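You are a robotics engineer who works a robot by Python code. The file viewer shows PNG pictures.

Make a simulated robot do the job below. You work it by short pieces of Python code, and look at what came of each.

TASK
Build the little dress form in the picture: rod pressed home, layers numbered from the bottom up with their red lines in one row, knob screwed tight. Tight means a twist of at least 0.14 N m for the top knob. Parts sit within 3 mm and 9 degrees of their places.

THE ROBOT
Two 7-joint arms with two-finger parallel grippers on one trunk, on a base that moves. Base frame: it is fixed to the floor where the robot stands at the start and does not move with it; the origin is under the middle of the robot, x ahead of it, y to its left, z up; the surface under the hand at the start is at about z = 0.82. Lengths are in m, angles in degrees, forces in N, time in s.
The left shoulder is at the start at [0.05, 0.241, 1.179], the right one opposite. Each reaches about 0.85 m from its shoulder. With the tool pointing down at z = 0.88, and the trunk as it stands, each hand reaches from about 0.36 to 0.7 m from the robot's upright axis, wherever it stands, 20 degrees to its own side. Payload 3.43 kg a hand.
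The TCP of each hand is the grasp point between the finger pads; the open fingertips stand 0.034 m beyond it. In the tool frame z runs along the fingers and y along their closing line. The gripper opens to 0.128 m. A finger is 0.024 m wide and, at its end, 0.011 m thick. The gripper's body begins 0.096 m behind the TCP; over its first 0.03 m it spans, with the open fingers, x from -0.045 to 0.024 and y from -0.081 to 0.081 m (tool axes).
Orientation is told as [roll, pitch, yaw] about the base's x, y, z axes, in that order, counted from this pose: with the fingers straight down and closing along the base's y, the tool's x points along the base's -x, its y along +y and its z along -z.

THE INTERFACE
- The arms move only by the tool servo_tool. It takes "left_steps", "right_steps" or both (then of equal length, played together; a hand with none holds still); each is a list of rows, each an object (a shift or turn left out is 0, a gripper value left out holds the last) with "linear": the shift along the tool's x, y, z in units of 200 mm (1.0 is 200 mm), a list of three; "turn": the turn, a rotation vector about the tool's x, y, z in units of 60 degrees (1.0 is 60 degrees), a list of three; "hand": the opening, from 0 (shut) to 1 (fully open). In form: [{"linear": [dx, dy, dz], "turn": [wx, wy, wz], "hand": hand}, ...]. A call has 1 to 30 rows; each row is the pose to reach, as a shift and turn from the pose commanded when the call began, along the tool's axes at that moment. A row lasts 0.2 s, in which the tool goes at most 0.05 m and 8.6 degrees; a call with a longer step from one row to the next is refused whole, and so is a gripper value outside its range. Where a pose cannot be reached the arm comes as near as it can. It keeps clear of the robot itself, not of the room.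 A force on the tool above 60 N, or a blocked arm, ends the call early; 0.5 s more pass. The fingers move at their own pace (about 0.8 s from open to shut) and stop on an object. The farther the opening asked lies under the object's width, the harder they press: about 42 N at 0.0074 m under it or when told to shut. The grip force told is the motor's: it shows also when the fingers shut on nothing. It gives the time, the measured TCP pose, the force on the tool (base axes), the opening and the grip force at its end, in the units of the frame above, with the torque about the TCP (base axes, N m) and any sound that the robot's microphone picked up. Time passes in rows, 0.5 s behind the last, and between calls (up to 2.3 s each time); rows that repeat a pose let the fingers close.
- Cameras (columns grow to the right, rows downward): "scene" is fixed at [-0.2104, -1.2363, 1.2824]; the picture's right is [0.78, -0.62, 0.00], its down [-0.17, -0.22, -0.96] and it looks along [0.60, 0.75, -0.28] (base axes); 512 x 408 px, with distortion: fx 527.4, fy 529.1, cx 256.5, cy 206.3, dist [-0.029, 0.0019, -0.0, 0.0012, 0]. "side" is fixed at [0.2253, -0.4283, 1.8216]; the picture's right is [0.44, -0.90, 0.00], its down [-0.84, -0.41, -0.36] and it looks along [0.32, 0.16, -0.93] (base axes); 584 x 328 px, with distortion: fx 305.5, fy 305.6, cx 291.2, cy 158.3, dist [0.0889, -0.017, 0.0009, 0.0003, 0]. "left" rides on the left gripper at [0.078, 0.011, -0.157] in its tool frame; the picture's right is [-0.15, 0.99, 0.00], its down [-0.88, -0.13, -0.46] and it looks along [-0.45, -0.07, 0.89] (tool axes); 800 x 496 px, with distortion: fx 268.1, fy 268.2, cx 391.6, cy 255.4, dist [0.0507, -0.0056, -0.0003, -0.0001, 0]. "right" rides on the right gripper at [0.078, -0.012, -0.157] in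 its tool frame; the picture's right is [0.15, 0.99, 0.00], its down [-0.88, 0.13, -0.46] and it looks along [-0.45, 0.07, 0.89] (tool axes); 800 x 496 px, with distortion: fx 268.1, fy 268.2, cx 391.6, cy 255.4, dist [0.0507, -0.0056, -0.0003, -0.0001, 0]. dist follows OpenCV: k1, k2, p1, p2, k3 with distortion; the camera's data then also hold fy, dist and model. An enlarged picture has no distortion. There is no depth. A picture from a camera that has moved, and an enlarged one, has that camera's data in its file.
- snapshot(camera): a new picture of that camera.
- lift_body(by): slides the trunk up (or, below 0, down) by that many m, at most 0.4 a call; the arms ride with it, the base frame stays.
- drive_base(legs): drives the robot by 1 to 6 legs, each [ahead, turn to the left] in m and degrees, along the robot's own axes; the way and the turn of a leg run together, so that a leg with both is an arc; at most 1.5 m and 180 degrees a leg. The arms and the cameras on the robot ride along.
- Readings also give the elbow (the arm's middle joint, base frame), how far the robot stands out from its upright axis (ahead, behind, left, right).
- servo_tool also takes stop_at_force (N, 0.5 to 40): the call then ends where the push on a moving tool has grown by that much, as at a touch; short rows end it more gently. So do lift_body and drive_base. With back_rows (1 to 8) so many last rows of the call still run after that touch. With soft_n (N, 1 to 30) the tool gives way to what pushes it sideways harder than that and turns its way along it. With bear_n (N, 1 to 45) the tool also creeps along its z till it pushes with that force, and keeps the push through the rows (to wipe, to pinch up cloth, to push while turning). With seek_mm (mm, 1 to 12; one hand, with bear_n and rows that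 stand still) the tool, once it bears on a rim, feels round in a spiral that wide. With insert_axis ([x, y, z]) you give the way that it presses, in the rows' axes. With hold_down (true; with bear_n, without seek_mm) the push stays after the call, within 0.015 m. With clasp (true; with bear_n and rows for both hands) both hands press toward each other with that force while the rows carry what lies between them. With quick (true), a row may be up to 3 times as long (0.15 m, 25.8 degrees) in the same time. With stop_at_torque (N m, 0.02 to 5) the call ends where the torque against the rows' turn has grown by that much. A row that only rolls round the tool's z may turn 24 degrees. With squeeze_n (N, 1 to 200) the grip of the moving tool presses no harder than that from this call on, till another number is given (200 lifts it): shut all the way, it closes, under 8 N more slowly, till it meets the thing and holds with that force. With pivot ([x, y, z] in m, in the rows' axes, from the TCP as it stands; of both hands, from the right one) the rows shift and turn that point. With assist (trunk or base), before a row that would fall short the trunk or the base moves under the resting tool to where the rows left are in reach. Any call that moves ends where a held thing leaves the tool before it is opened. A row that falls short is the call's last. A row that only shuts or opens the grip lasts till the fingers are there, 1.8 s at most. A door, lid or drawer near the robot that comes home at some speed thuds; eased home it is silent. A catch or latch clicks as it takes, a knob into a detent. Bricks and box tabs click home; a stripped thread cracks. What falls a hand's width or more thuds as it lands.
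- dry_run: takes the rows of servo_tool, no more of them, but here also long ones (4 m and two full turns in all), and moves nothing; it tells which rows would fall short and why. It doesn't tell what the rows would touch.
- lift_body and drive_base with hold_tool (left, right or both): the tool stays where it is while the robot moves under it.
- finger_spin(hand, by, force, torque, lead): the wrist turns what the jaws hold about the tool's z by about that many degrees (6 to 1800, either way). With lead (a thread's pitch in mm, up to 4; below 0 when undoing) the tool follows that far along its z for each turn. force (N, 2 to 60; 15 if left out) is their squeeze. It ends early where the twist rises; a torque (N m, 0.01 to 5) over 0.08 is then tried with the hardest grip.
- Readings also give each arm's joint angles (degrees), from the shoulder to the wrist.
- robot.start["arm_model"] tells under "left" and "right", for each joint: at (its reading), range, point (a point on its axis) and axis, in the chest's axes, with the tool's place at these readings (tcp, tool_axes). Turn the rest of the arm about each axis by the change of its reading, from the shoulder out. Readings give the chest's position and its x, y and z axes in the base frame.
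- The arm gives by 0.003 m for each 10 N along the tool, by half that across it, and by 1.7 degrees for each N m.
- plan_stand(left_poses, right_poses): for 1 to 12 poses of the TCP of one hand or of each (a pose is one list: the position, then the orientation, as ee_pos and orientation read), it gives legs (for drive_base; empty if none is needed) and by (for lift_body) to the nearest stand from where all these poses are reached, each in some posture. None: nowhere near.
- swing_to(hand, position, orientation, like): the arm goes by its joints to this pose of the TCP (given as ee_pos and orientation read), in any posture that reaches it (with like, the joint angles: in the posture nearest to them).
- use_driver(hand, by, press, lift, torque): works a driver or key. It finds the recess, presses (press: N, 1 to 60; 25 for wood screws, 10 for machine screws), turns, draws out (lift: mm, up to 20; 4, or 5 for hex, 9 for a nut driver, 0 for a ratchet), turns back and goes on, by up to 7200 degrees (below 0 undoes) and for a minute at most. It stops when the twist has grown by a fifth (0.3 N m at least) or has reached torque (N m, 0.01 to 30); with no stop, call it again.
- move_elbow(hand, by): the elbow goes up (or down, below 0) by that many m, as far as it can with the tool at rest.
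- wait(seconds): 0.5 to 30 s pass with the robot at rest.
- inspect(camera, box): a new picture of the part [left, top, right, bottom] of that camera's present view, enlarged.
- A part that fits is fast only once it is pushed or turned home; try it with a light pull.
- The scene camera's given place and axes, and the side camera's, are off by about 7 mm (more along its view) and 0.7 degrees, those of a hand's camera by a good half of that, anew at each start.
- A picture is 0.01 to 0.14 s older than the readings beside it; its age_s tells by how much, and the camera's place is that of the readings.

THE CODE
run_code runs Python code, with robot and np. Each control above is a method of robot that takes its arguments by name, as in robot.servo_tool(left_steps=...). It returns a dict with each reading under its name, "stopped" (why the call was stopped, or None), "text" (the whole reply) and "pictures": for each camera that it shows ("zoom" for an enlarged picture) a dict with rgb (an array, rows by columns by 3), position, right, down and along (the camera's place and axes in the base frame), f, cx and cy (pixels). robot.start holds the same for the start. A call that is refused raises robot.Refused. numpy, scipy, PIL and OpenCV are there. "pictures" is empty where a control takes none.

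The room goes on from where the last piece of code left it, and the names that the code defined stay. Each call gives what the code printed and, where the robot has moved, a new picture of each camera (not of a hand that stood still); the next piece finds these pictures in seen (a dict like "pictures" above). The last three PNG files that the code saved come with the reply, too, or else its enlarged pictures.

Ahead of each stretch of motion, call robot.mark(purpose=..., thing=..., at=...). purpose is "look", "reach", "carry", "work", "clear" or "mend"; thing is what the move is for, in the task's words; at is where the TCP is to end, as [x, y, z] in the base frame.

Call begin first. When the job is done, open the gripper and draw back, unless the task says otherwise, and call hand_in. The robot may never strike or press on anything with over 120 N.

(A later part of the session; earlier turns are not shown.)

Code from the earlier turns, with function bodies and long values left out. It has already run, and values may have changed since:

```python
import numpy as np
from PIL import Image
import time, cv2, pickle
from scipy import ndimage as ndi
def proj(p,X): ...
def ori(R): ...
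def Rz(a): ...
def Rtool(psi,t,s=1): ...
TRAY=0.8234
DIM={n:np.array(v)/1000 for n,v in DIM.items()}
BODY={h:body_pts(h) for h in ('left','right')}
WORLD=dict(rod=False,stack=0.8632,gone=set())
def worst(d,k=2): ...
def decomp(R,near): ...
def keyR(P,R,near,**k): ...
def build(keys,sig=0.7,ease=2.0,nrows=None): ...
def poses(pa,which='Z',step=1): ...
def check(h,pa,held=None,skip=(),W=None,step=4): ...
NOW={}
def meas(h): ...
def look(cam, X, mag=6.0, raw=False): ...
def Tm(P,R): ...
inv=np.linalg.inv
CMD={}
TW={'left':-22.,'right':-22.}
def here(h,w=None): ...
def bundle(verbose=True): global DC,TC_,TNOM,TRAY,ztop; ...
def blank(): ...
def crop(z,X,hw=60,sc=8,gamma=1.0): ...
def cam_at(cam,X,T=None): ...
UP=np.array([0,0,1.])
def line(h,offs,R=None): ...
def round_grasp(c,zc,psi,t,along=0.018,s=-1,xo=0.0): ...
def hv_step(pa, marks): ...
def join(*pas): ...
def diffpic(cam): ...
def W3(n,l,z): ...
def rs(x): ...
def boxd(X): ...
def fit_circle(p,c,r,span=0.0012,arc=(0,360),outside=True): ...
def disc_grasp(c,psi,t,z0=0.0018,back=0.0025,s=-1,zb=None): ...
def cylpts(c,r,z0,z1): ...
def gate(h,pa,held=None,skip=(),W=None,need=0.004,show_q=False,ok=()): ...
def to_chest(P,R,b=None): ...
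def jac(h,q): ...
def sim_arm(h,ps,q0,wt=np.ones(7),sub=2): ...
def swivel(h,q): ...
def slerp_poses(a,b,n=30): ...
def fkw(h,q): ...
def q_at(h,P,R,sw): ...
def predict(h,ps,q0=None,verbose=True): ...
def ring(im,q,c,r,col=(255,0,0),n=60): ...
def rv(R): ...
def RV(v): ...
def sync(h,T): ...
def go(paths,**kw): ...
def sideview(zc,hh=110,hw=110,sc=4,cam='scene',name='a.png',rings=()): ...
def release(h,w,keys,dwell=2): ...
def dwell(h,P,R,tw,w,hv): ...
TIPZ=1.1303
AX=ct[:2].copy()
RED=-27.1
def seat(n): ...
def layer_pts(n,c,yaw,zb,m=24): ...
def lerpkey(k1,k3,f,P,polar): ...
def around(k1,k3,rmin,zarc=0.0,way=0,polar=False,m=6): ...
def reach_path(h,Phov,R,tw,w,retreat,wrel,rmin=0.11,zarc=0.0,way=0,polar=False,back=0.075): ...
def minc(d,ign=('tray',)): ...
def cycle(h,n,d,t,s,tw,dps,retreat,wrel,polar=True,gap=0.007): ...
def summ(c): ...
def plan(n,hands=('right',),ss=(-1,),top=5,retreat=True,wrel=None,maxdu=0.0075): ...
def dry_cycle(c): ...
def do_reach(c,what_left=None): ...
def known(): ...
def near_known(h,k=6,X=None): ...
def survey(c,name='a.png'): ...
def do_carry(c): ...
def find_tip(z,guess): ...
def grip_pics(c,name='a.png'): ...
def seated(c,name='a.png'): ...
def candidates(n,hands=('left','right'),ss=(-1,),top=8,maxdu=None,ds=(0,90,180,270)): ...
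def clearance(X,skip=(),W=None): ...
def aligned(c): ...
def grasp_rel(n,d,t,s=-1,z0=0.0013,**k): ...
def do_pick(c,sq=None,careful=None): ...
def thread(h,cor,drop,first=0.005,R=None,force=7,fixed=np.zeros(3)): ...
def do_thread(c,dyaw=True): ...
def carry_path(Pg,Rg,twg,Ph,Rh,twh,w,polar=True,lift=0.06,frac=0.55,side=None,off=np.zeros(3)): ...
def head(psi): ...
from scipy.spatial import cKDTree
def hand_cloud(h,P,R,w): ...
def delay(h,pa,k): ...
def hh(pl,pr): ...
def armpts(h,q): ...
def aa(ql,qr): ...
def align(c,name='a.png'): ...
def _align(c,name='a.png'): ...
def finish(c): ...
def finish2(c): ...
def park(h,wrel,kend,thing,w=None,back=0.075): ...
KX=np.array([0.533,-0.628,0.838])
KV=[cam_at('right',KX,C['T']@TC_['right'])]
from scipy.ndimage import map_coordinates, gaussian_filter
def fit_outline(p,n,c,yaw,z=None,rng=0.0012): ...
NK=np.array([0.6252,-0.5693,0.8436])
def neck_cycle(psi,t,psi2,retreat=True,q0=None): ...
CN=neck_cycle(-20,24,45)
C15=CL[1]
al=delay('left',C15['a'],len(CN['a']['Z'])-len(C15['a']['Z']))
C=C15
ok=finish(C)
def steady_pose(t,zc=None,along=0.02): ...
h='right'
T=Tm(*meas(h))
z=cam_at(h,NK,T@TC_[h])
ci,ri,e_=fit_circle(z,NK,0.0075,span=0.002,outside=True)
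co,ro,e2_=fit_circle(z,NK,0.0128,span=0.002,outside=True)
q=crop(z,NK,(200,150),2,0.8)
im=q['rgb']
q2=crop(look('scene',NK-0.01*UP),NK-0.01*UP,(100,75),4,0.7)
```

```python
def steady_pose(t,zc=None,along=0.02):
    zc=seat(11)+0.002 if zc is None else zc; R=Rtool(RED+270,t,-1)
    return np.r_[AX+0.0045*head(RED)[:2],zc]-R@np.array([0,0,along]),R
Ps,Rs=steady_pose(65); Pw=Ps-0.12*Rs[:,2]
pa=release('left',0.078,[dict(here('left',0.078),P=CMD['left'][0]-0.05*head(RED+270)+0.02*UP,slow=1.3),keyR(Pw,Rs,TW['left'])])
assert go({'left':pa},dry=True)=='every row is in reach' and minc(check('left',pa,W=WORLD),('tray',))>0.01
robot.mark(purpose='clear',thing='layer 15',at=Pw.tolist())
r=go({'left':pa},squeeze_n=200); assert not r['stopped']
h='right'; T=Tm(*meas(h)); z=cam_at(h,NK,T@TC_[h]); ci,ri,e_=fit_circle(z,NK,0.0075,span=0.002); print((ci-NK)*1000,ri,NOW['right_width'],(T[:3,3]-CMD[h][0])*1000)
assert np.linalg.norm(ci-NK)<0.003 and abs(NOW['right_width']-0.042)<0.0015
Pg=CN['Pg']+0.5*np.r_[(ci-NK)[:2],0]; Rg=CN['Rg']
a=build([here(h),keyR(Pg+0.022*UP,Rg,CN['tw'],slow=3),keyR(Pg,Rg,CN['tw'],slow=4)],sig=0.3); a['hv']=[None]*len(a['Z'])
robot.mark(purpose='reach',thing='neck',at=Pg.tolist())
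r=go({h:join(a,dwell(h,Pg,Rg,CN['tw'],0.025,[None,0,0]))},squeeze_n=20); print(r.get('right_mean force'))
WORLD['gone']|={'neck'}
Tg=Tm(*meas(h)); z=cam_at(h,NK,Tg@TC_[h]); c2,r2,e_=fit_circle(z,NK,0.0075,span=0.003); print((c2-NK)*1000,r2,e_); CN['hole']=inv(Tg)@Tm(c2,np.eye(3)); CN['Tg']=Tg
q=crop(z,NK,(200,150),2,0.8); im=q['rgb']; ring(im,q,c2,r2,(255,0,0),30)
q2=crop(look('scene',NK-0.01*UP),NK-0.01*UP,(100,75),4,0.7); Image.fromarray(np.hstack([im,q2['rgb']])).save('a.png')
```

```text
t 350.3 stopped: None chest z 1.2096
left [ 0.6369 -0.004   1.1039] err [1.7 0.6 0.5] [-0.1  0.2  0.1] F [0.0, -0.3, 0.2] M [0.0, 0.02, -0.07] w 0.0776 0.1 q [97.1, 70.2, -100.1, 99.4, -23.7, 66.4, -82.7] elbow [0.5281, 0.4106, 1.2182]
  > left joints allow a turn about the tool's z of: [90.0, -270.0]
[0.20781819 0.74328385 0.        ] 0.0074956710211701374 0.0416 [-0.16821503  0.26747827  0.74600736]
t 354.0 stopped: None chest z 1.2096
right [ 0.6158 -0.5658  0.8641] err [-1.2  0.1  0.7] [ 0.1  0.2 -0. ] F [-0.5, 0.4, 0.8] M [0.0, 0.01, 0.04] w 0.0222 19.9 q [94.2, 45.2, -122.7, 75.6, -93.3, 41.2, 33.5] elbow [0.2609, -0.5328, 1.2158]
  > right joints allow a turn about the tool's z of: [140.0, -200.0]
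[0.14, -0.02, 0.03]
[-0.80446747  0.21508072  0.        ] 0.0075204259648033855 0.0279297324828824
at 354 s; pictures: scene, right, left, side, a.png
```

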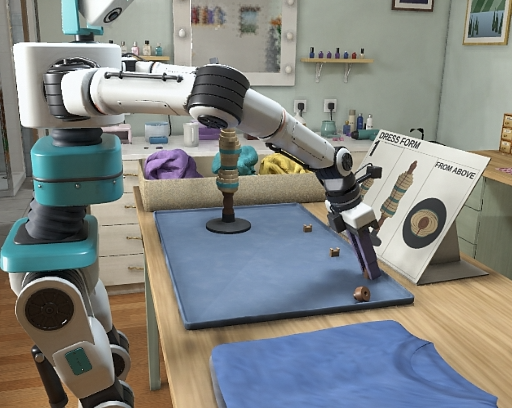

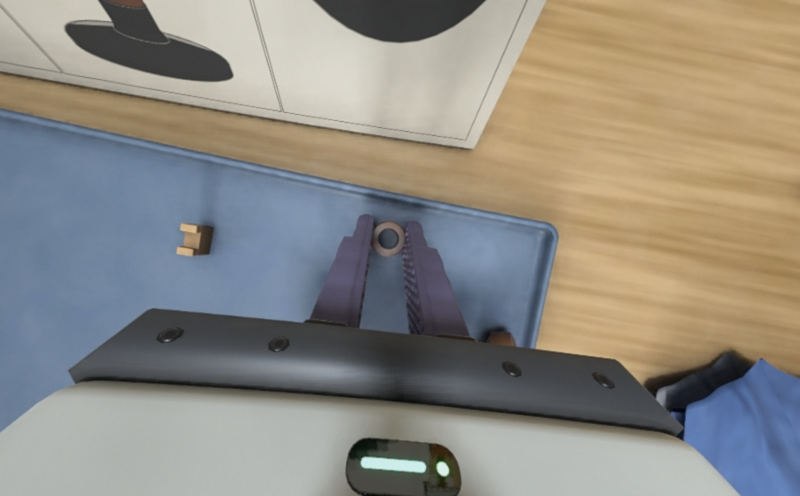

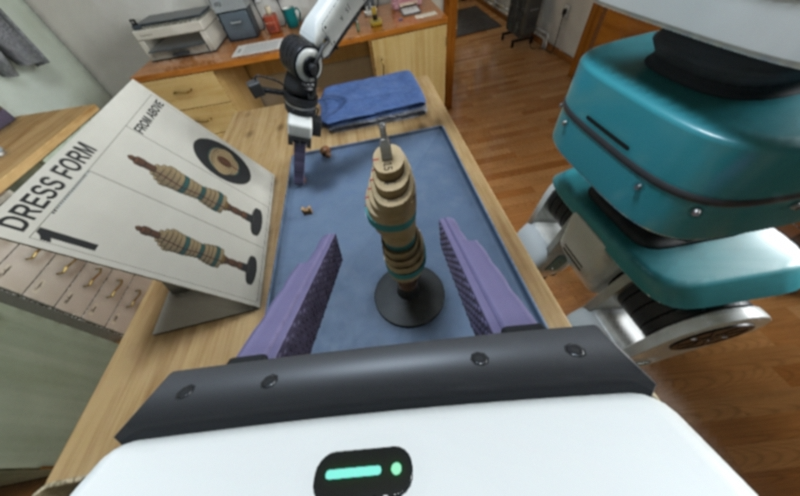

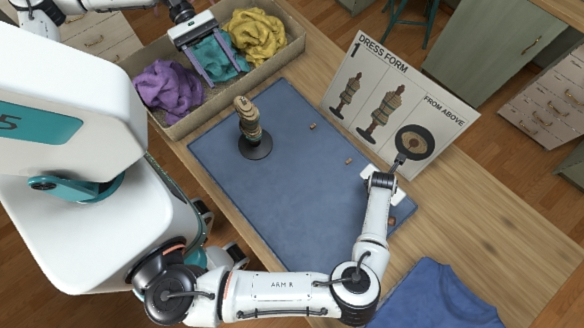

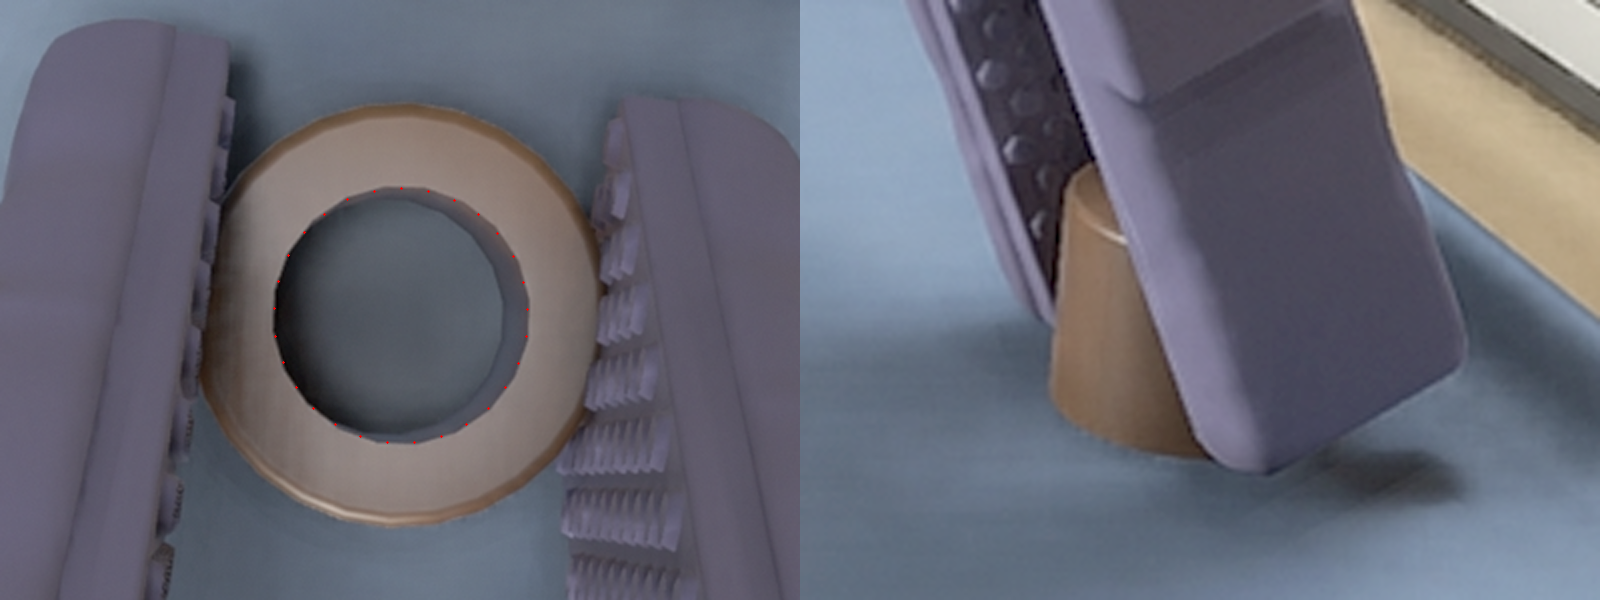

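```python
h='right'; Th=Tm(np.r_[AX,TIPZ+0.006+0.0202],Rz(65))@inv(CN['hole']); Ph,Rh=Th[:3,3],Th[:3,:3]
b=carry_path(CMD[h][0],CMD[h][1],TW[h],Ph,Rh,TW[h]+65,0.025,True)
cb=check(h,b,CN['held'],('neck',),WORLD,step=6); d=go({h:b},dry=True); qr,o=predict(h,poses(b)); print(len(b['Z']),worst(cb,5),d, hh([CMD['left']],poses(b))[-5:])
assert d=='every row is in reach' and minc(cb,('tray',))>0.004
robot.mark(purpose='carry',thing='neck',at=Ph.tolist())
r=go({h:b})
T=Tm(*meas(h)); c0=(T@CN['hole'])[:3,3]; z=cam_at(h,c0,T@TC_[h]); cc,r2,e_=fit_circle(z,c0,0.0075,span=0.002); tip,sc=find_tip(z,np.r_[AX,TIPZ])
print((cc-c0)*1000,r2,e_,'tip-AX',(tip[:2]-AX)*1000,sc,'tip-hole',(tip[:2]-cc[:2])*1000,cc)
q=crop(z,cc,(200,150),2,0.8); im=q['rgb']; ring(im,q,cc,r2,(255,0,0),30); ring(im,q,tip,0.002,(0,255,0),20)
X=np.r_[AX,TIPZ+0.004]; q2=crop(look('scene',X),X,(100,75),4,0.7); q3=crop(look('left',X),X,(100,75),4,0.7); Image.fromarray(np.hstack([im,q2['rgb'],q3['rgb']])).save('a.png')
```

```text
{'margin': 24, 'joint': np.int64(3), 'row': np.int64(0), 'arm_rod': np.float64(0.283), 'elbow_z': np.float64(1.22), 'sw': 112, 'q': [125, 20, -96, 100, -62, 67, 12], 'step': 6}
17 [('tray', 4.0), ('held-rod', 7.5), ('rim', 11.4), ('rod', 11.7), ('held-rim', 15.6)] every row is in reach [0.15  0.116 0.093 0.081 0.078]
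t 357.9 stopped: None chest z 1.2108
right [ 0.5658 -0.121   1.178 ] err [-1.   0.9  1. ] [-0.1  0.1  0.3] F [0.1, -1.0, 0.1] M [-0.01, 0.03, 0.03] w 0.0222 20.5 q [124.3, 20.2, -95.5, 100.5, -62.1, 67.8, 12.3] elbow [0.3217, -0.4292, 1.3796]
  > right joints allow a turn about the tool's z of: [210.0, -190.0]
[ 0.02338324 -0.00464569  0.        ] 0.007565196687001263 0.025809208306220268 tip-AX [0.8 0.2] 85631.65 tip-hole [ 1.82744613 -0.73191233] [ 0.57237437 -0.11459364  1.15748397]
at 358 s; pictures: scene, right, side
```

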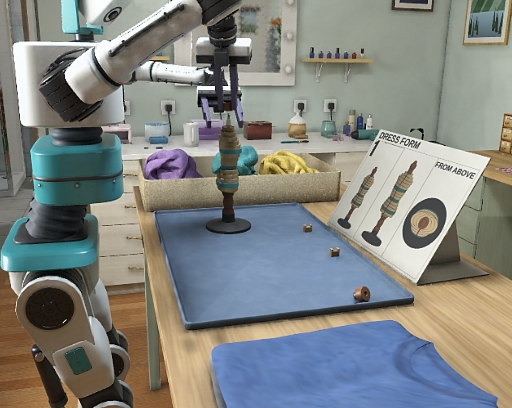

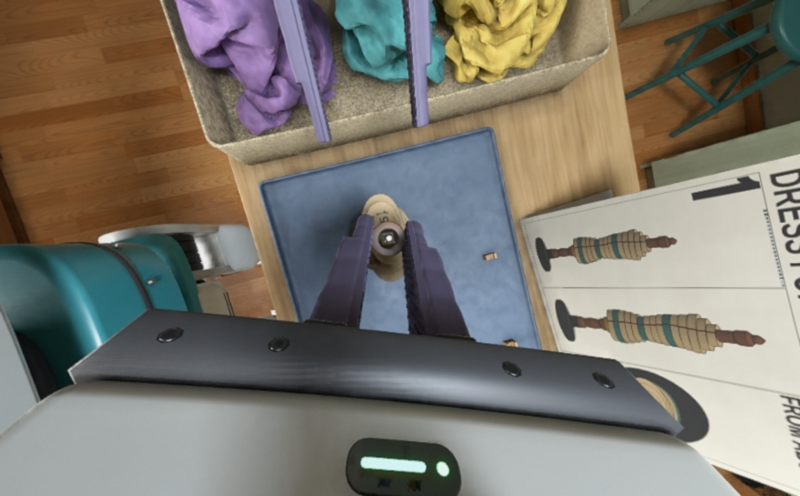

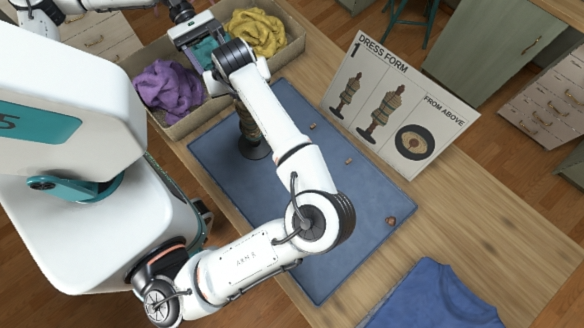

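```python
print(im.shape,q2['rgb'].shape,q3['rgb'].shape); Image.fromarray(np.hstack([im,q2['rgb'],q3['rgb']])).resize((1800,450)).save('c.png')
```

```text
(600, 800, 3) (600, 800, 3) (600, 800, 3)
at 358 s; pictures: c.png
```

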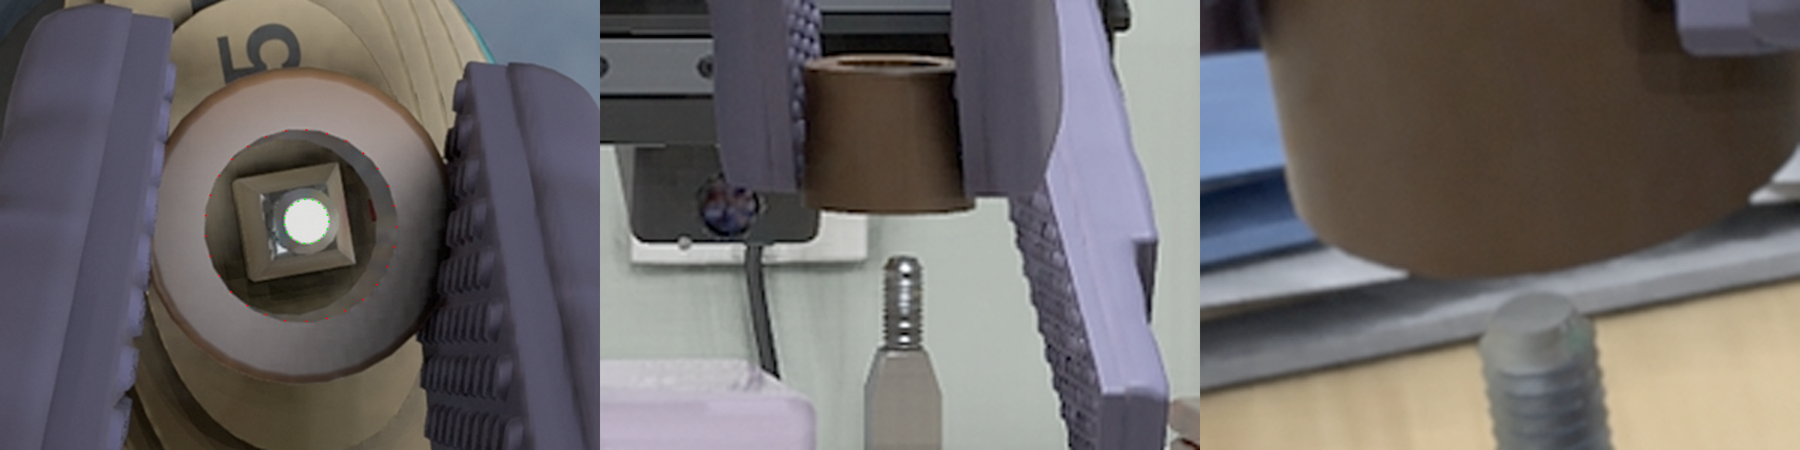

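```python
cor=np.r_[tip[:2]-cc[:2],0]*1.2; drop=cc[2]-0.0202-seat(16)+0.0012; z0=NOW['right_ee_pos'][2]
robot.mark(purpose='carry',thing='neck',at=(CMD[h][0]+cor-drop*UP).tolist())
r=thread(h,cor,drop); print(z0-NOW['right_ee_pos'][2],drop)
X=np.r_[AX,1.11]; q2=crop(look('scene',X),X,(110,90),4,0.7); q3=crop(look('left',X),X,(220,180),2,0.7); Image.fromarray(np.hstack([q2['rgb'],q3['rgb']])).save('a.png')
```

```text
t 360.3 stopped: None chest z 1.2097
right [ 0.567  -0.1224  1.1347] err [-0.9 -0.  -1. ] [-0.1  0.1  0.1] F [-0.1, 0.5, -0.4] M [0.03, -0.01, -0.01] w 0.0222 20.2 q [122.0, 20.5, -99.3, 104.3, -66.0, 62.5, 14.1] elbow [0.3254, -0.4344, 1.3681]
  > right joints allow a turn about the tool's z of: [210.0, -190.0]
0.043299999999999894 0.04128397303808553
at 360 s; pictures: scene, right, side, a.png
```

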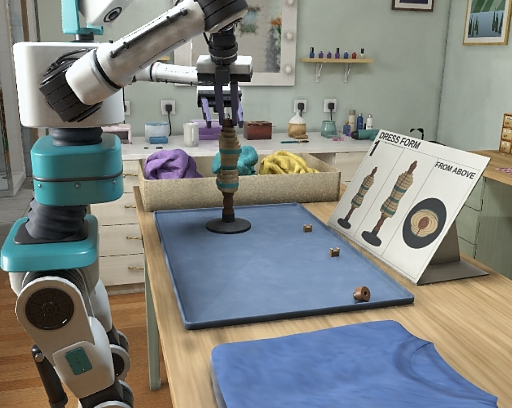

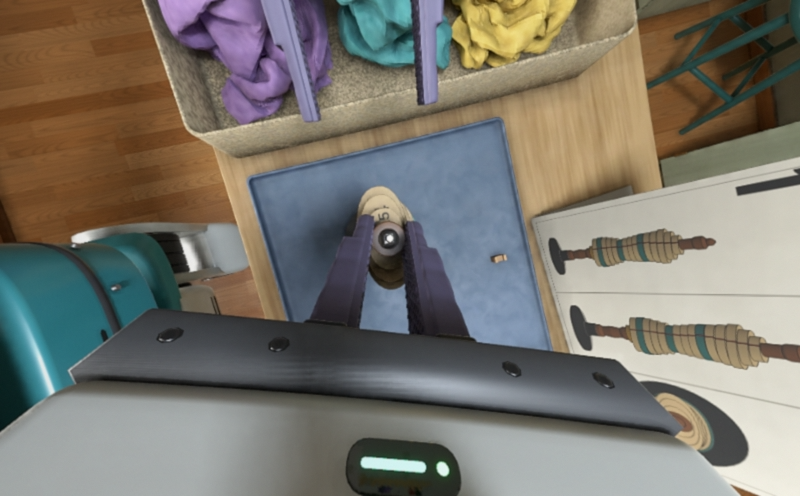

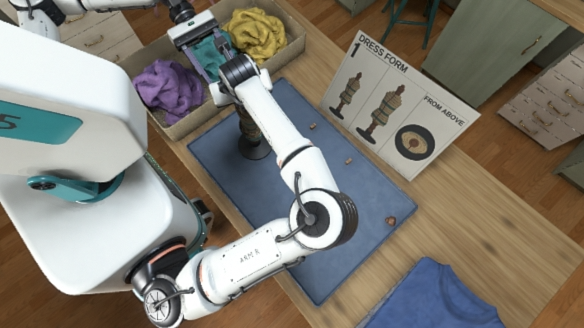

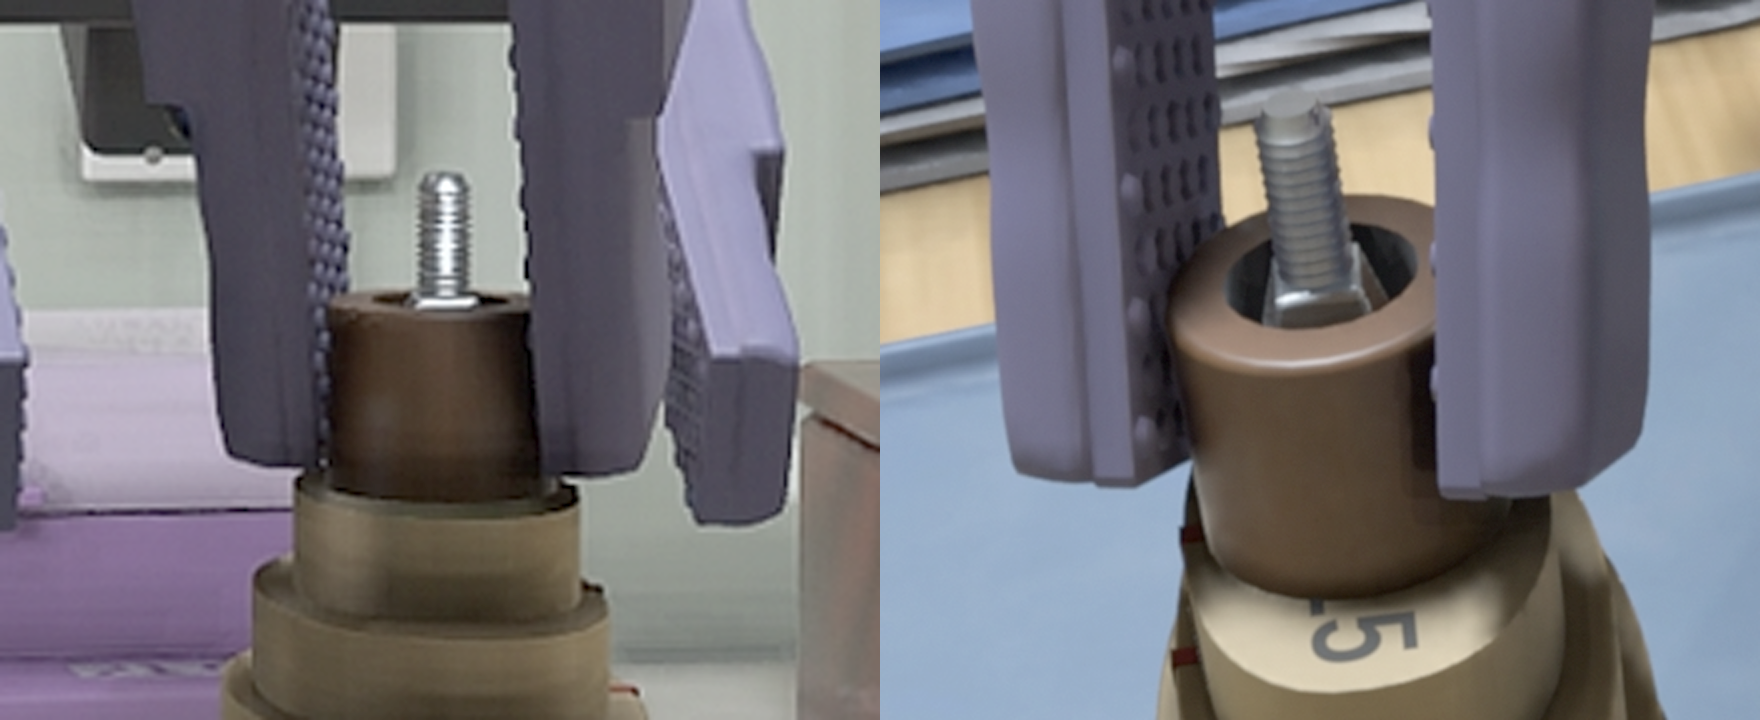

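```python
print([k is not None for k in KV])
VS=[k for k in KV if k is not None]+[look('scene',KX),look('side',KX),cam_at('left',KX,Tm(*meas('left'))@TC_['left'])]
ims=[]
for v in VS:
    if v is None: continue
    dist=np.linalg.norm(np.array(v['position'])-KX); hw=int(v['f']*0.04/dist); print(v['position'],v['f'],hw)
    q=crop(v,KX,(hw,hw),max(1,int(round(250/hw))),0.8); ims.append(np.array(Image.fromarray(q['rgb']).resize((480,480),Image.LANCZOS)))
while len(ims)%3: ims.append(np.zeros_like(ims[0]))
Image.fromarray(np.vstack([np.hstack(ims[i:i+3]) for i in range(0,len(ims),3)])).save('a.png')
```

```text
[True, False, False]
[ 0.27580875 -0.47898778  1.0624492 ] 1682.3 180
[-0.21781682 -1.23480567  1.28484871] 3161.5 118
[ 0.22850153 -0.42800493  1.82067272] 1856.5 70
[0.67224332 0.09723741 1.24624355] 1633.4 77
at 360 s; pictures: a.png
```

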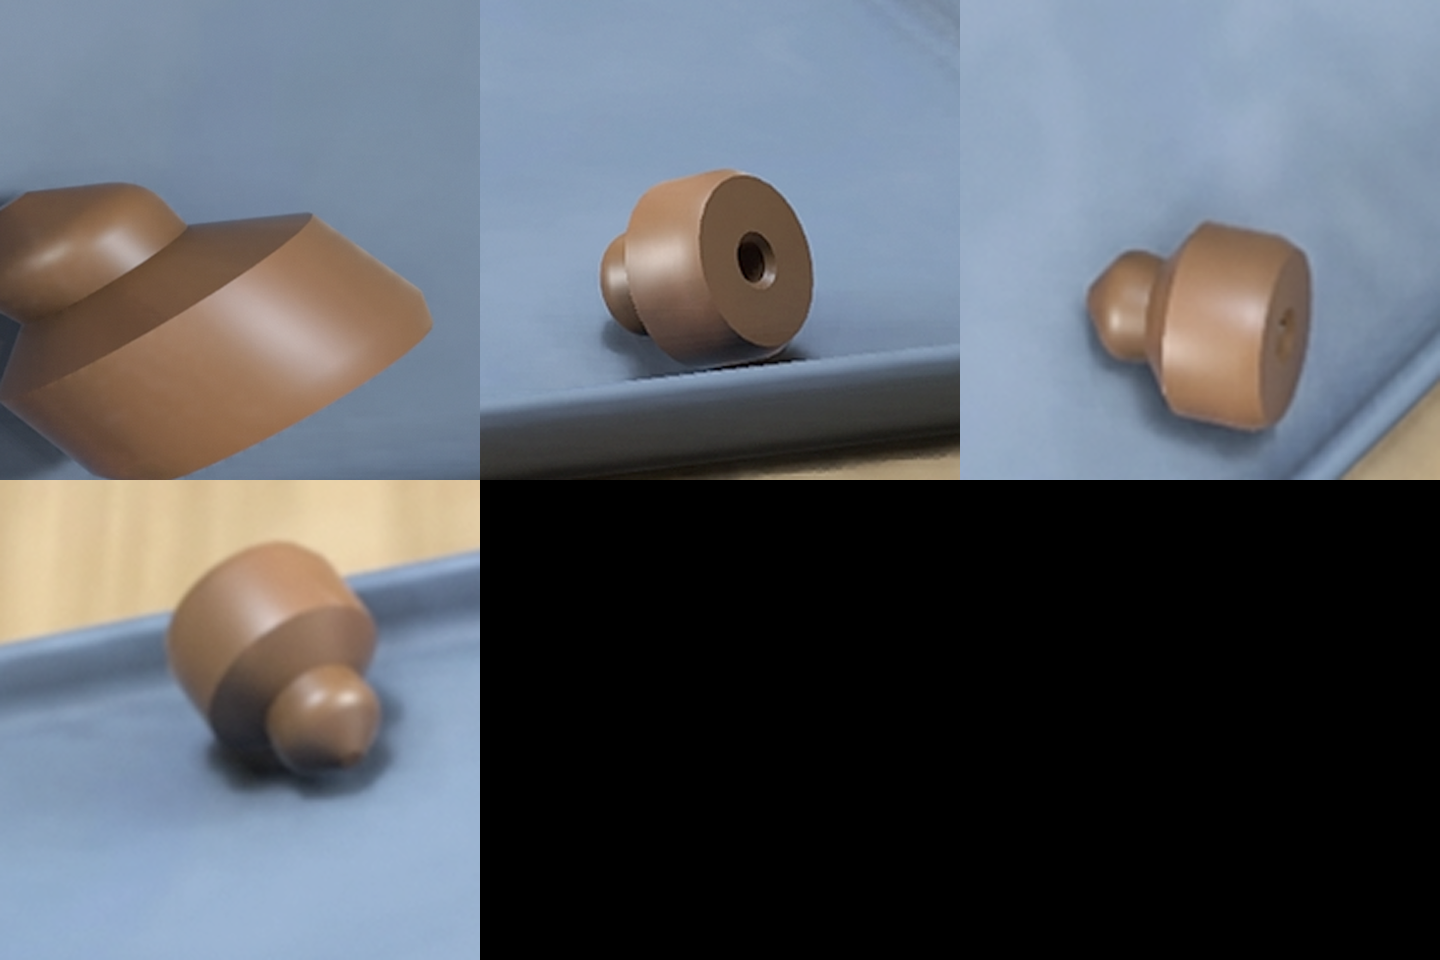

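```python
from scipy.optimize import least_squares
def kmask(q):
    im=gaussian_filter(q['rgb'].astype(float),(1,1,0)); R_,G_,B_=im[...,0],im[...,1],im[...,2]
    m=((R_-B_)/(R_+B_+1)>0.035)&((R_-G_)/(R_+G_+1)>0.03)&~((G_/(R_+1)>0.84)&(R_>170))
    m=ndi.binary_opening(m,iterations=2); lab,n=ndi.label(m); 
    sz=ndi.sum(m,lab,range(1,n+1)); cy,cx=np.array(m.shape)//2
    cm=np.array(ndi.center_of_mass(m,lab,range(1,n+1))); k=np.argmax(sz/(1+(np.linalg.norm(cm-[cy,cx],axis=1)/(0.25*m.shape[0]))**4))+1
    return ndi.binary_fill_holes(ndi.binary_closing(lab==k,iterations=3))
def kview(v,X,rad=0.04,N=480):
    dist=np.linalg.norm(np.array(v['position'])-X); hw=int(v['f']*rad/dist); sc=max(1,int(round(N/2/hw))); return crop(v,X,(hw,hw),sc,1.0)
QS=[kview(VS[0],KX,0.075)]+[kview(v,KX) for v in VS[1:]]
MS=[kmask(q) for q in QS]
def contour(m,n=120):
    c=max(cv2.findContours(m.astype(np.uint8),cv2.RETR_EXTERNAL,cv2.CHAIN_APPROX_NONE)[0],key=len)[:,0].astype(float); return c[np.linspace(0,len(c)-1,n).astype(int)]
CT=[contour(m) for m in MS]
def axis(yaw,pit): return np.array([np.cos(np.radians(yaw))*np.cos(np.radians(pit)),np.sin(np.radians(yaw))*np.cos(np.radians(pit)),np.sin(np.radians(pit))])
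def circles(B,ax,prof,m=48):
    u=np.cross(ax,[0.3,0.2,1.]) if abs(ax[2])<0.9 else np.cross(ax,[1.,0,0]); u/=np.linalg.norm(u); v=np.cross(ax,u); th=np.linspace(0,2*np.pi,m,endpoint=False)
    return np.array([B+a*ax+r*(np.outer(np.cos(th),u)+np.outer(np.sin(th),v)) for a,r in prof])
def sil_sd(q,B,ax,prof,pts):
    cs=circles(B,ax,prof); uv=proj(q,cs.reshape(-1,3)).reshape(len(prof),-1,2).astype(np.float32); d=np.full(len(pts),-1e9)
    for i in range(len(prof)-1):
        hl=cv2.convexHull(np.vstack([uv[i],uv[i+1]]))[:,0].astype(float); e=np.roll(hl,-1,0)-hl; ln=np.linalg.norm(e,axis=1); ok=ln>1e-6; nn=np.c_[e[ok,1],-e[ok,0]]/ln[ok,None]
        sg=np.sign(((hl.mean(0)-hl[ok])*nn).sum(1).mean()); d=np.maximum(d,(sg*((pts[:,None]-hl[ok][None])*nn[None]).sum(2)).min(1))
    return d
def mkprof(p): return np.array([(0,p[0]),(p[1],p[2]),(p[3],p[4]),(p[5],p[6]),(p[7],p[8]),(p[9],p[10]),(p[11],p[12])])*0.001
p0=np.array([13.5,2,15.2,14.5,15.2,18.5,6.5,21.5,8,25,7.3,30,1.5])
def kres(x):
    B=KX+x[:3]*0.001; ax=axis(x[3],x[4]); prof=mkprof(x[5:18]); o=[]
    for i,(q,c) in enumerate(zip(QS,CT)):
        s=q['f']/np.linalg.norm(np.array(q['position'])-B)*0.001; o.append(sil_sd(q,B,ax,prof,c+x[18+2*i:20+2*i]*s)/s/0.3)
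    return np.r_[np.concatenate(o),(x[5:18]-p0)/1.0,x[18:]/np.repeat([1.0,0.7,1.0,1.5],2)*3]
f=least_squares(kres,np.r_[0,-12,5,100,-25,p0,np.zeros(8)],loss='soft_l1',diff_step=None,x_scale=1,jac='3-point',method='trf',max_nfev=60,) 
def numfit(fun,x0,eps=0.05,n=25):
    def J(x):
        return np.stack([(fun(x+eps*e)-fun(x-eps*e))/(2*eps) for e in np.eye(len(x))],1)
    return least_squares(fun,x0,jac=J,loss='soft_l1',max_nfev=n)
f=numfit(kres,np.r_[0,-12,5,100,-25,p0,np.zeros(8)]); x=f.x; print(x.round(1),np.median(np.abs(f.fun))*0.3)
KB=KX+x[:3]*0.001; KA=axis(x[3],x[4]); KP=mkprof(x[5:18]); print(KB,KA,circles(KB,KA,KP)[...,2].min(1)-TRAY)
ims=[]
for q,c in zip(QS,CT):
    im=q['rgb'].copy()
    for a in c: cv2.circle(im,(int(a[0]),int(a[1])),1,(0,255,0),-1)
    for a in proj(q,circles(KB,KA,KP).reshape(-1,3)): cv2.circle(im,(int(a[0]),int(a[1])),1,(255,0,0),-1)
    ims.append(np.array(Image.fromarray(im).resize((600,600),Image.LANCZOS)))
Image.fromarray(np.vstack([np.hstack(ims[:2]),np.hstack(ims[2:])])).save('a.png')
```

```text
[-10.  -14.8   6.5  96.2 -29.4  13.1   2.6  14.6  13.6  14.5  18.5   7.7
  22.6   8.3  25.2   7.7  29.5   2.1   1.3   1.   -0.1  -0.6   0.4  -0.1
   1.9   2.7] 0.15798608380765394
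[ 0.5230264  -0.64280034  0.84445765] [-0.09344841  0.86661026 -0.49015717] [0.00961281 0.00707094 0.0017599  0.00521882 0.00269216 0.00201096
 0.00477446]
at 360 s; pictures: a.png
```

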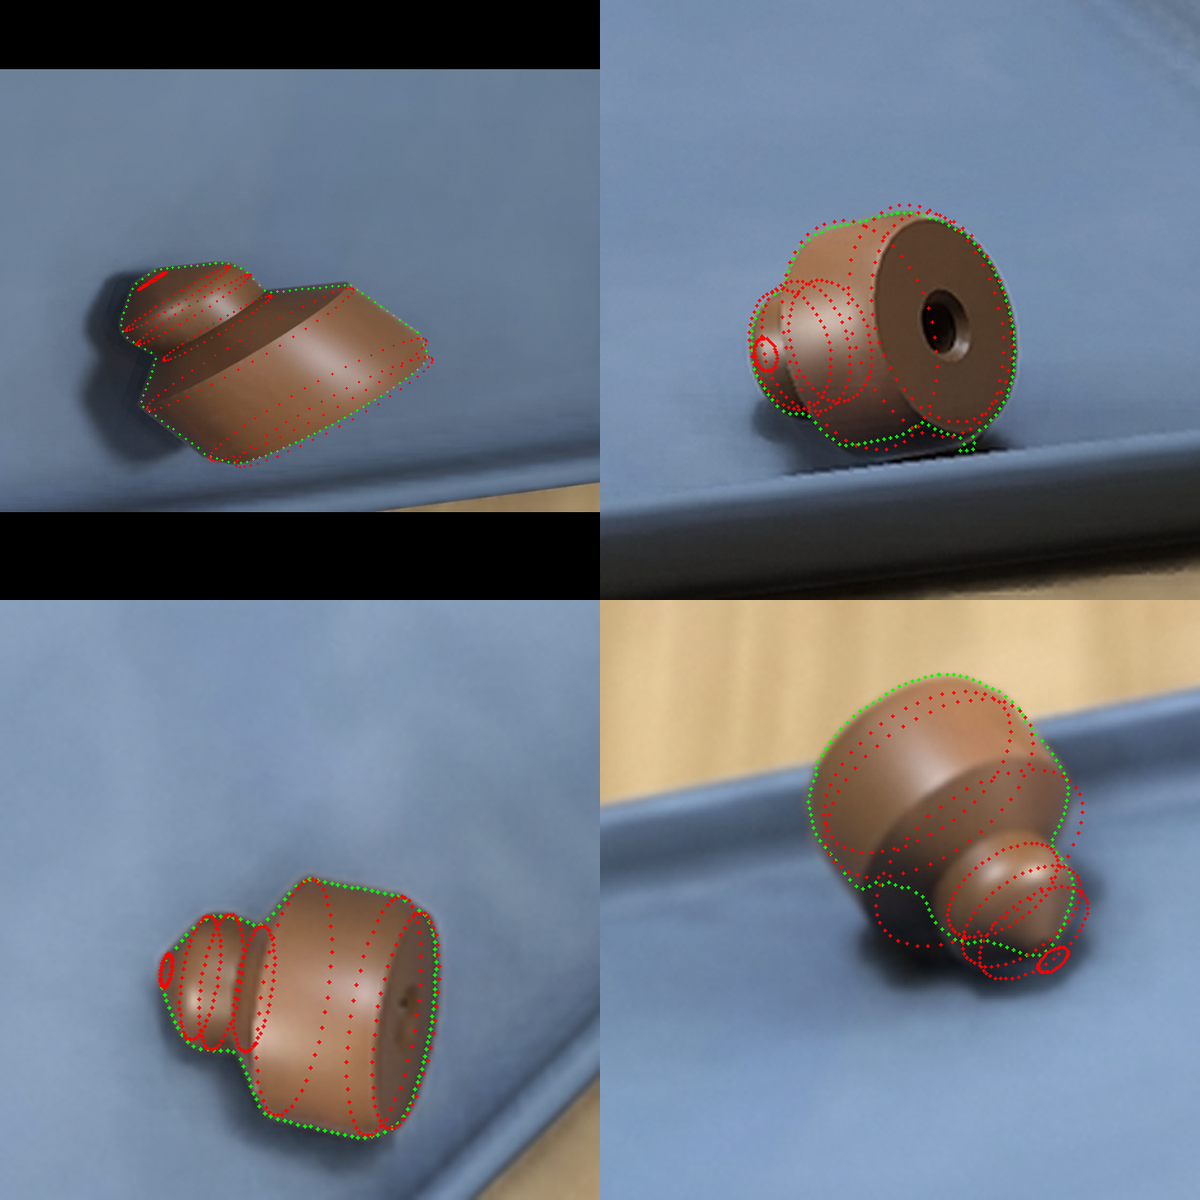

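```python
KB=KB-[0,0,0.0015]; KYAW=x[3]; KPIT=x[4]
def knob_pts(B,ax): return circles(B,ax,KP,16).reshape(-1,3)
def knob_pick(B,ax,t1=45,d=0.005,z0=0.0015):
    psi=np.degrees(np.arctan2(-ax[1],-ax[0])); R=Rtool(psi,t1,1); Cc=B+0.0081*ax; tt=np.radians(t1)
    s_=((Cc[2]-TRAY-z0)-d*np.cos(tt))/np.sin(tt); up=R[:,0]*np.sign(R[2,0])
    E=Cc+d*R[:,2]+(0.012-s_)*up
    return E-0.034*R[:,2],R,s_
Pk1,Rk1,s_=knob_pick(KB,KA); print(Pk1,ori(Rk1),s_,decomp(Rk1,-84),Rk1.round(2))
print(worst(clearance(hand_cloud('right',Pk1,Rk1,0.046),('knob',),WORLD),4),'body z',(BODY['right']@Rk1.T+Pk1)[:,2].min()-TRAY)
h='right'; twk=decomp(Rk1,-84)[2]
Phv=Pk1-0.02*Rk1[:,2]+0.02*UP
k0=here(h,0.046)
pa=release(h,0.046,[dict(k0,P=k0['P']-0.05*head(45)+0.035*UP,slow=1.3),keyR(Phv-0.03*Rk1[:,2]+0.04*UP,Rk1,twk),keyR(Phv,Rk1,twk,slow=1.5)])
qa,o=predict(h,poses(pa)+[(Pk1,Rk1)]); print(len(pa['Z']),worst(check(h,pa,W=WORLD),5),go({h:pa},dry=True)); print(qa[::3].round())
for XY in ([0.50,-0.45],[0.48,-0.38],[0.52,-0.35],[0.45,-0.45]):
  for ps2 in (96,70,45):
    R2=Rtool(ps2,62,-1); P2=np.r_[XY,0.852]; tw2=ps2-180
    b=build([keyR(Pk1,Rk1,twk,w=0.028),keyR(Pk1+0.05*UP,Rk1,twk,slow=1.5),keyR(P2+0.05*UP,R2,tw2),keyR(P2,R2,tw2,slow=2)],sig=0.6)
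    R3=Rtool(ps2,0.01,-1); c_=build([keyR(P2,R2,tw2,w=0.046),keyR(P2+[0,0.02,0.03],R3,tw2)])
    qb,o=predict(h,poses(b)+poses(c_),qa[-1],verbose=False); print(XY,ps2,len(b['Z']),o,qb[len(b['Z'])-1].round(),fkw(h,qb[len(b['Z'])-1])[2][[3,5]].round(2).tolist(),worst(check(h,b,None,('knob',),WORLD,8),3))
```

```text
[ 0.51985079 -0.61335077  0.85743952] [  0.         -45.         -83.84545624] 0.014904731520659607 (np.float64(-83.84545624307185), np.float64(45.0), -83.84545624307185) [[-0.08  0.99  0.08]
 [ 0.7   0.11 -0.7 ]
 [-0.71  0.   -0.71]]
[('rim', 1.4), ('tray', 1.5), ('card', 97.2), ('cradle0', 119.5)] body z 0.07531348290951623
{'margin': 6, 'joint': np.int64(3), 'row': np.int64(19), 'arm_rod': np.float64(0.245), 'elbow_z': np.float64(1.23), 'sw': 131, 'q': [99, 37, -141, 89, -126, 69, -47], 'step': 6}
19 [('knob', 3.1), ('stack', 6.8), ('rod', 15.2), ('rim', 33.0), ('tray', 35.6)] every row is in reach
[[ 122.   21.  -99.  104.  -66.   62.   14.]
 [ 124.   26.  -98.  108.  -64.   65.   13.]
 [ 125.   35. -103.  112.  -70.   75.   -4.]
 [ 123.   39. -114.  114.  -85.   81.  -22.]
 [ 119.   41. -126.  111. -103.   82.  -38.]
 [ 111.   39. -138.  102. -119.   78.  -49.]
 [ 104.   38. -140.   95. -124.   73.  -47.]]
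[0.5, -0.45] 96 19 {'margin': -87, 'joint': np.int64(4), 'row': np.int64(28), 'arm_rod': np.float64(0.224), 'elbow_z': np.float64(1.01), 'sw': -46, 'q': [47, -26, -140, -85, -48, 108, -152], 'step': 23} [  65.   23. -107.    3.  -25.  115. -140.] [[0.33, -0.45, 1.08], [0.52, -0.65, 0.97]] [('tray', 1.5), ('rim', 4.4), ('cradle0', 82.0)]
[0.5, -0.45] 70 19 {'margin': 6, 'joint': np.int64(3), 'row': np.int64(28), 'arm_rod': np.float64(0.322), 'elbow_z': np.float64(1.14), 'sw': 128, 'q': [113, 39, -141, 100, -75, 53, -45], 'step': 11} [  70.   54. -108.   58.  -14.   74. -122.] [[0.2, -0.55, 1.14], [0.43, -0.65, 0.96]] [('tray', 1.5), ('rim', 4.4), ('cradle0', 85.0)]
[0.5, -0.45] 45 20 {'margin': -7, 'joint': np.int64(3), 'row': np.int64(29), 'arm_rod': np.float64(0.322), 'elbow_z': np.float64(1.16), 'sw': 141, 'q': [120, 31, -154, 100, -63, 43, -25], 'step': 17} [  68.   69. -108.   84.   -5.   42. -119.] [[0.12, -0.56, 1.16], [0.35, -0.6, 0.96]] [('tray', 1.5), ('rim', 4.4), ('cradle0', 85.4)]
[0.48, -0.38] 96 19 {'margin': 6, 'joint': np.int64(3), 'row': np.int64(0), 'arm_rod': np.float64(0.261), 'elbow_z': np.float64(1.13), 'sw': 123, 'q': [111, 37, -135, 110, -83, 55, -54], 'step': 11} [  72.   43. -109.   55.  -24.   87. -127.] [[0.26, -0.52, 1.13], [0.5, -0.59, 0.96]] [('tray', 1.5), ('rim', 4.4), ('cradle0', 72.8)]
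[0.48, -0.38] 70 19 {'margin': 2, 'joint': np.int64(3), 'row': np.int64(28), 'arm_rod': np.float64(0.261), 'elbow_z': np.float64(1.15), 'sw': 133, 'q': [118, 31, -145, 110, -77, 47, -30], 'step': 13} [  71.   60. -110.   79.  -16.   58. -119.] [[0.17, -0.55, 1.15], [0.41, -0.58, 0.96]] [('tray', 1.5), ('rim', 4.4), ('cradle0', 89.5)]
[0.48, -0.38] 45 20 {'margin': -19, 'joint': np.int64(3), 'row': np.int64(26), 'arm_rod': np.float64(0.261), 'elbow_z': np.float64(1.16), 'sw': 161, 'q': [128, 11, -165, 110, -45, 26, -24], 'step': 22} [  65.   73. -108.  100.   -5.   29. -121.] [[0.11, -0.56, 1.16], [0.33, -0.53, 0.96]] [('tray', 1.5), ('rim', 4.4), ('cradle0', 90.0)]
[0.52, -0.35] 96 19 {'margin': 6, 'joint': np.int64(3), 'row': np.int64(0), 'arm_rod': np.float64(0.221), 'elbow_z': np.float64(1.12), 'sw': 126, 'q': [109, 28, -133, 103, -78, 54, -54], 'step': 10} [  70.   36. -105.   49.  -26.   87. -124.] [[0.29, -0.5, 1.12], [0.54, -0.56, 0.96]] [('tray', 1.5), ('rim', 4.4), ('cradle0', 51.6)]
[0.52, -0.35] 70 19 {'margin': 5, 'joint': np.int64(3), 'row': np.int64(28), 'arm_rod': np.float64(0.221), 'elbow_z': np.float64(1.13), 'sw': 135, 'q': [115, 23, -142, 103, -70, 47, -31], 'step': 12} [  68.   55. -104.   78.  -20.   56. -114.] [[0.2, -0.55, 1.13], [0.45, -0.55, 0.96]] [('tray', 1.5), ('rim', 4.4), ('cradle0', 74.9)]
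[0.52, -0.35] 45 20 {'margin': -12, 'joint': np.int64(3), 'row': np.int64(26), 'arm_rod': np.float64(0.22), 'elbow_z': np.float64(1.13), 'sw': 157, 'q': [124, 8, -158, 103, -46, 32, -20], 'step': 21} [  56.   66.  -95.   99.  -18.   24. -107.] [[0.13, -0.55, 1.13], [0.37, -0.5, 0.96]] [('tray', 1.5), ('rim', 4.4), ('cradle0', 75.1)]
[0.45, -0.45] 96 19 {'margin': 6, 'joint': np.int64(3), 'row': np.int64(0), 'arm_rod': np.float64(0.337), 'elbow_z': np.float64(1.12), 'sw': 118, 'q': [112, 51, -136, 111, -86, 59, -65], 'step': 11} [  71.   43. -113.   41.  -23.   99. -136.] [[0.26, -0.52, 1.12], [0.47, -0.66, 0.96]] [('tray', 1.5), ('rim', 4.4), ('card', 104.4)]
[0.45, -0.45] 70 19 {'margin': 3, 'joint': np.int64(3), 'row': np.int64(28), 'arm_rod': np.float64(0.337), 'elbow_z': np.float64(1.16), 'sw': 125, 'q': [117, 47, -144, 111, -82, 53, -40], 'step': 12} [  73.   62. -116.   68.  -12.   71. -126.] [[0.17, -0.56, 1.16], [0.38, -0.65, 0.96]] [('tray', 1.5), ('rim', 4.4), ('card', 104.4)]
[0.45, -0.45] 45 20 {'margin': -15, 'joint': np.int64(3), 'row': np.int64(27), 'arm_rod': np.float64(0.337), 'elbow_z': np.float64(1.18), 'sw': 145, 'q': [127, 33, -162, 111, -67, 37, -21], 'step': 19} [  77.   75. -123.   90.    2.   42. -128.] [[0.1, -0.56, 1.18], [0.3, -0.6, 0.96]] [('tray', 1.5), ('rim', 4.4), ('card', 104.4)]
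at 360 s; pictures: scene, side
```

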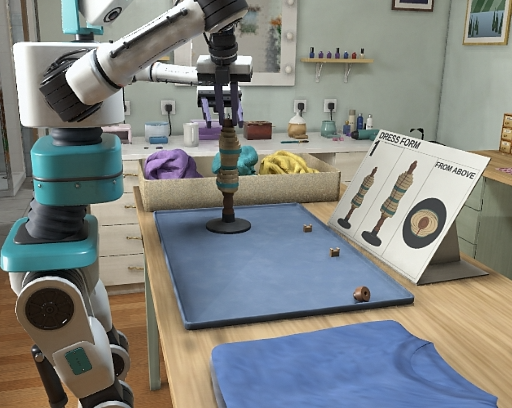

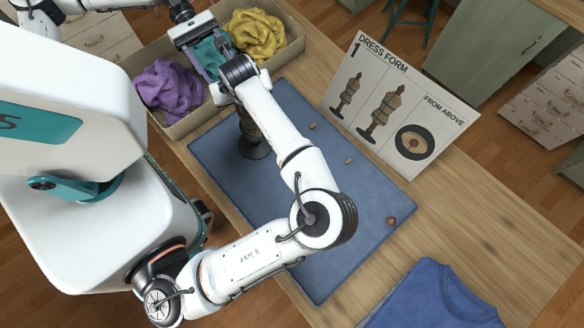

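```python
h='right'; Phv=Pk1-0.04*Rk1[:,2]; k0=here(h,0.040)
pa=release(h,0.040,[dict(k0,P=k0['P']-0.05*head(45)+0.035*UP,slow=1.3),keyR(Phv-0.04*Rk1[:,2]+0.02*UP,Rk1,twk),keyR(Phv,Rk1,twk,slow=1.5)])
ck=check(h,pa,None,('knob',),WORLD); d=go({h:pa},dry=True); print(len(pa['Z']),worst(ck,5),d)
kp=cKDTree(knob_pts(KB,KA)); print('knob',min(kp.query(hand_cloud(h,P,R,0.04))[0].min() for P,R in poses(pa)))
print(worst(clearance(hand_cloud('right',Pk1,Rk1,0.040),('knob',),WORLD),3))
assert d=='every row is in reach' and minc(ck,('tray',))>0.004
robot.mark(purpose='mend',thing='knob (tipped over earlier): pick it up to stand it upright',at=Pk1.tolist())
r=go({h:pa},squeeze_n=200)
T=Tm(*meas(h)); v=cam_at(h,KB+0.012*KA,T@TC_[h]); q=kview(v,KB+0.012*KA,0.035,800); im=q['rgb'].copy()
for a in proj(q,circles(KB,KA,KP).reshape(-1,3)): cv2.circle(im,(int(a[0]),int(a[1])),1,(255,0,0),-1)
Image.fromarray(im).save('a.png')
```

```text
18 [('stack', 4.5), ('rod', 12.2), ('tray', 29.8), ('rim', 39.5), ('card', 123.4)] every row is in reach
knob 0.025011851151637187
[('tray', 1.5), ('rim', 2.8), ('card', 99.6)]
t 364.6 stopped: None chest z 1.2104
right [ 0.5155 -0.5843  0.8842] err [-1.3  0.9 -1.5] [-0.1  0.1 -0. ] F [0.5, 0.2, -0.6] M [0.02, 0.01, 0.01] w 0.0395 0.1 q [93.9, 42.8, -125.4, 96.1, -131.3, 81.9, -50.9] elbow [0.2679, -0.5259, 1.2139]
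  > right joints allow a turn about the tool's z of: [250.0, -130.0]
at 365 s; pictures: scene, right, side, a.png
```

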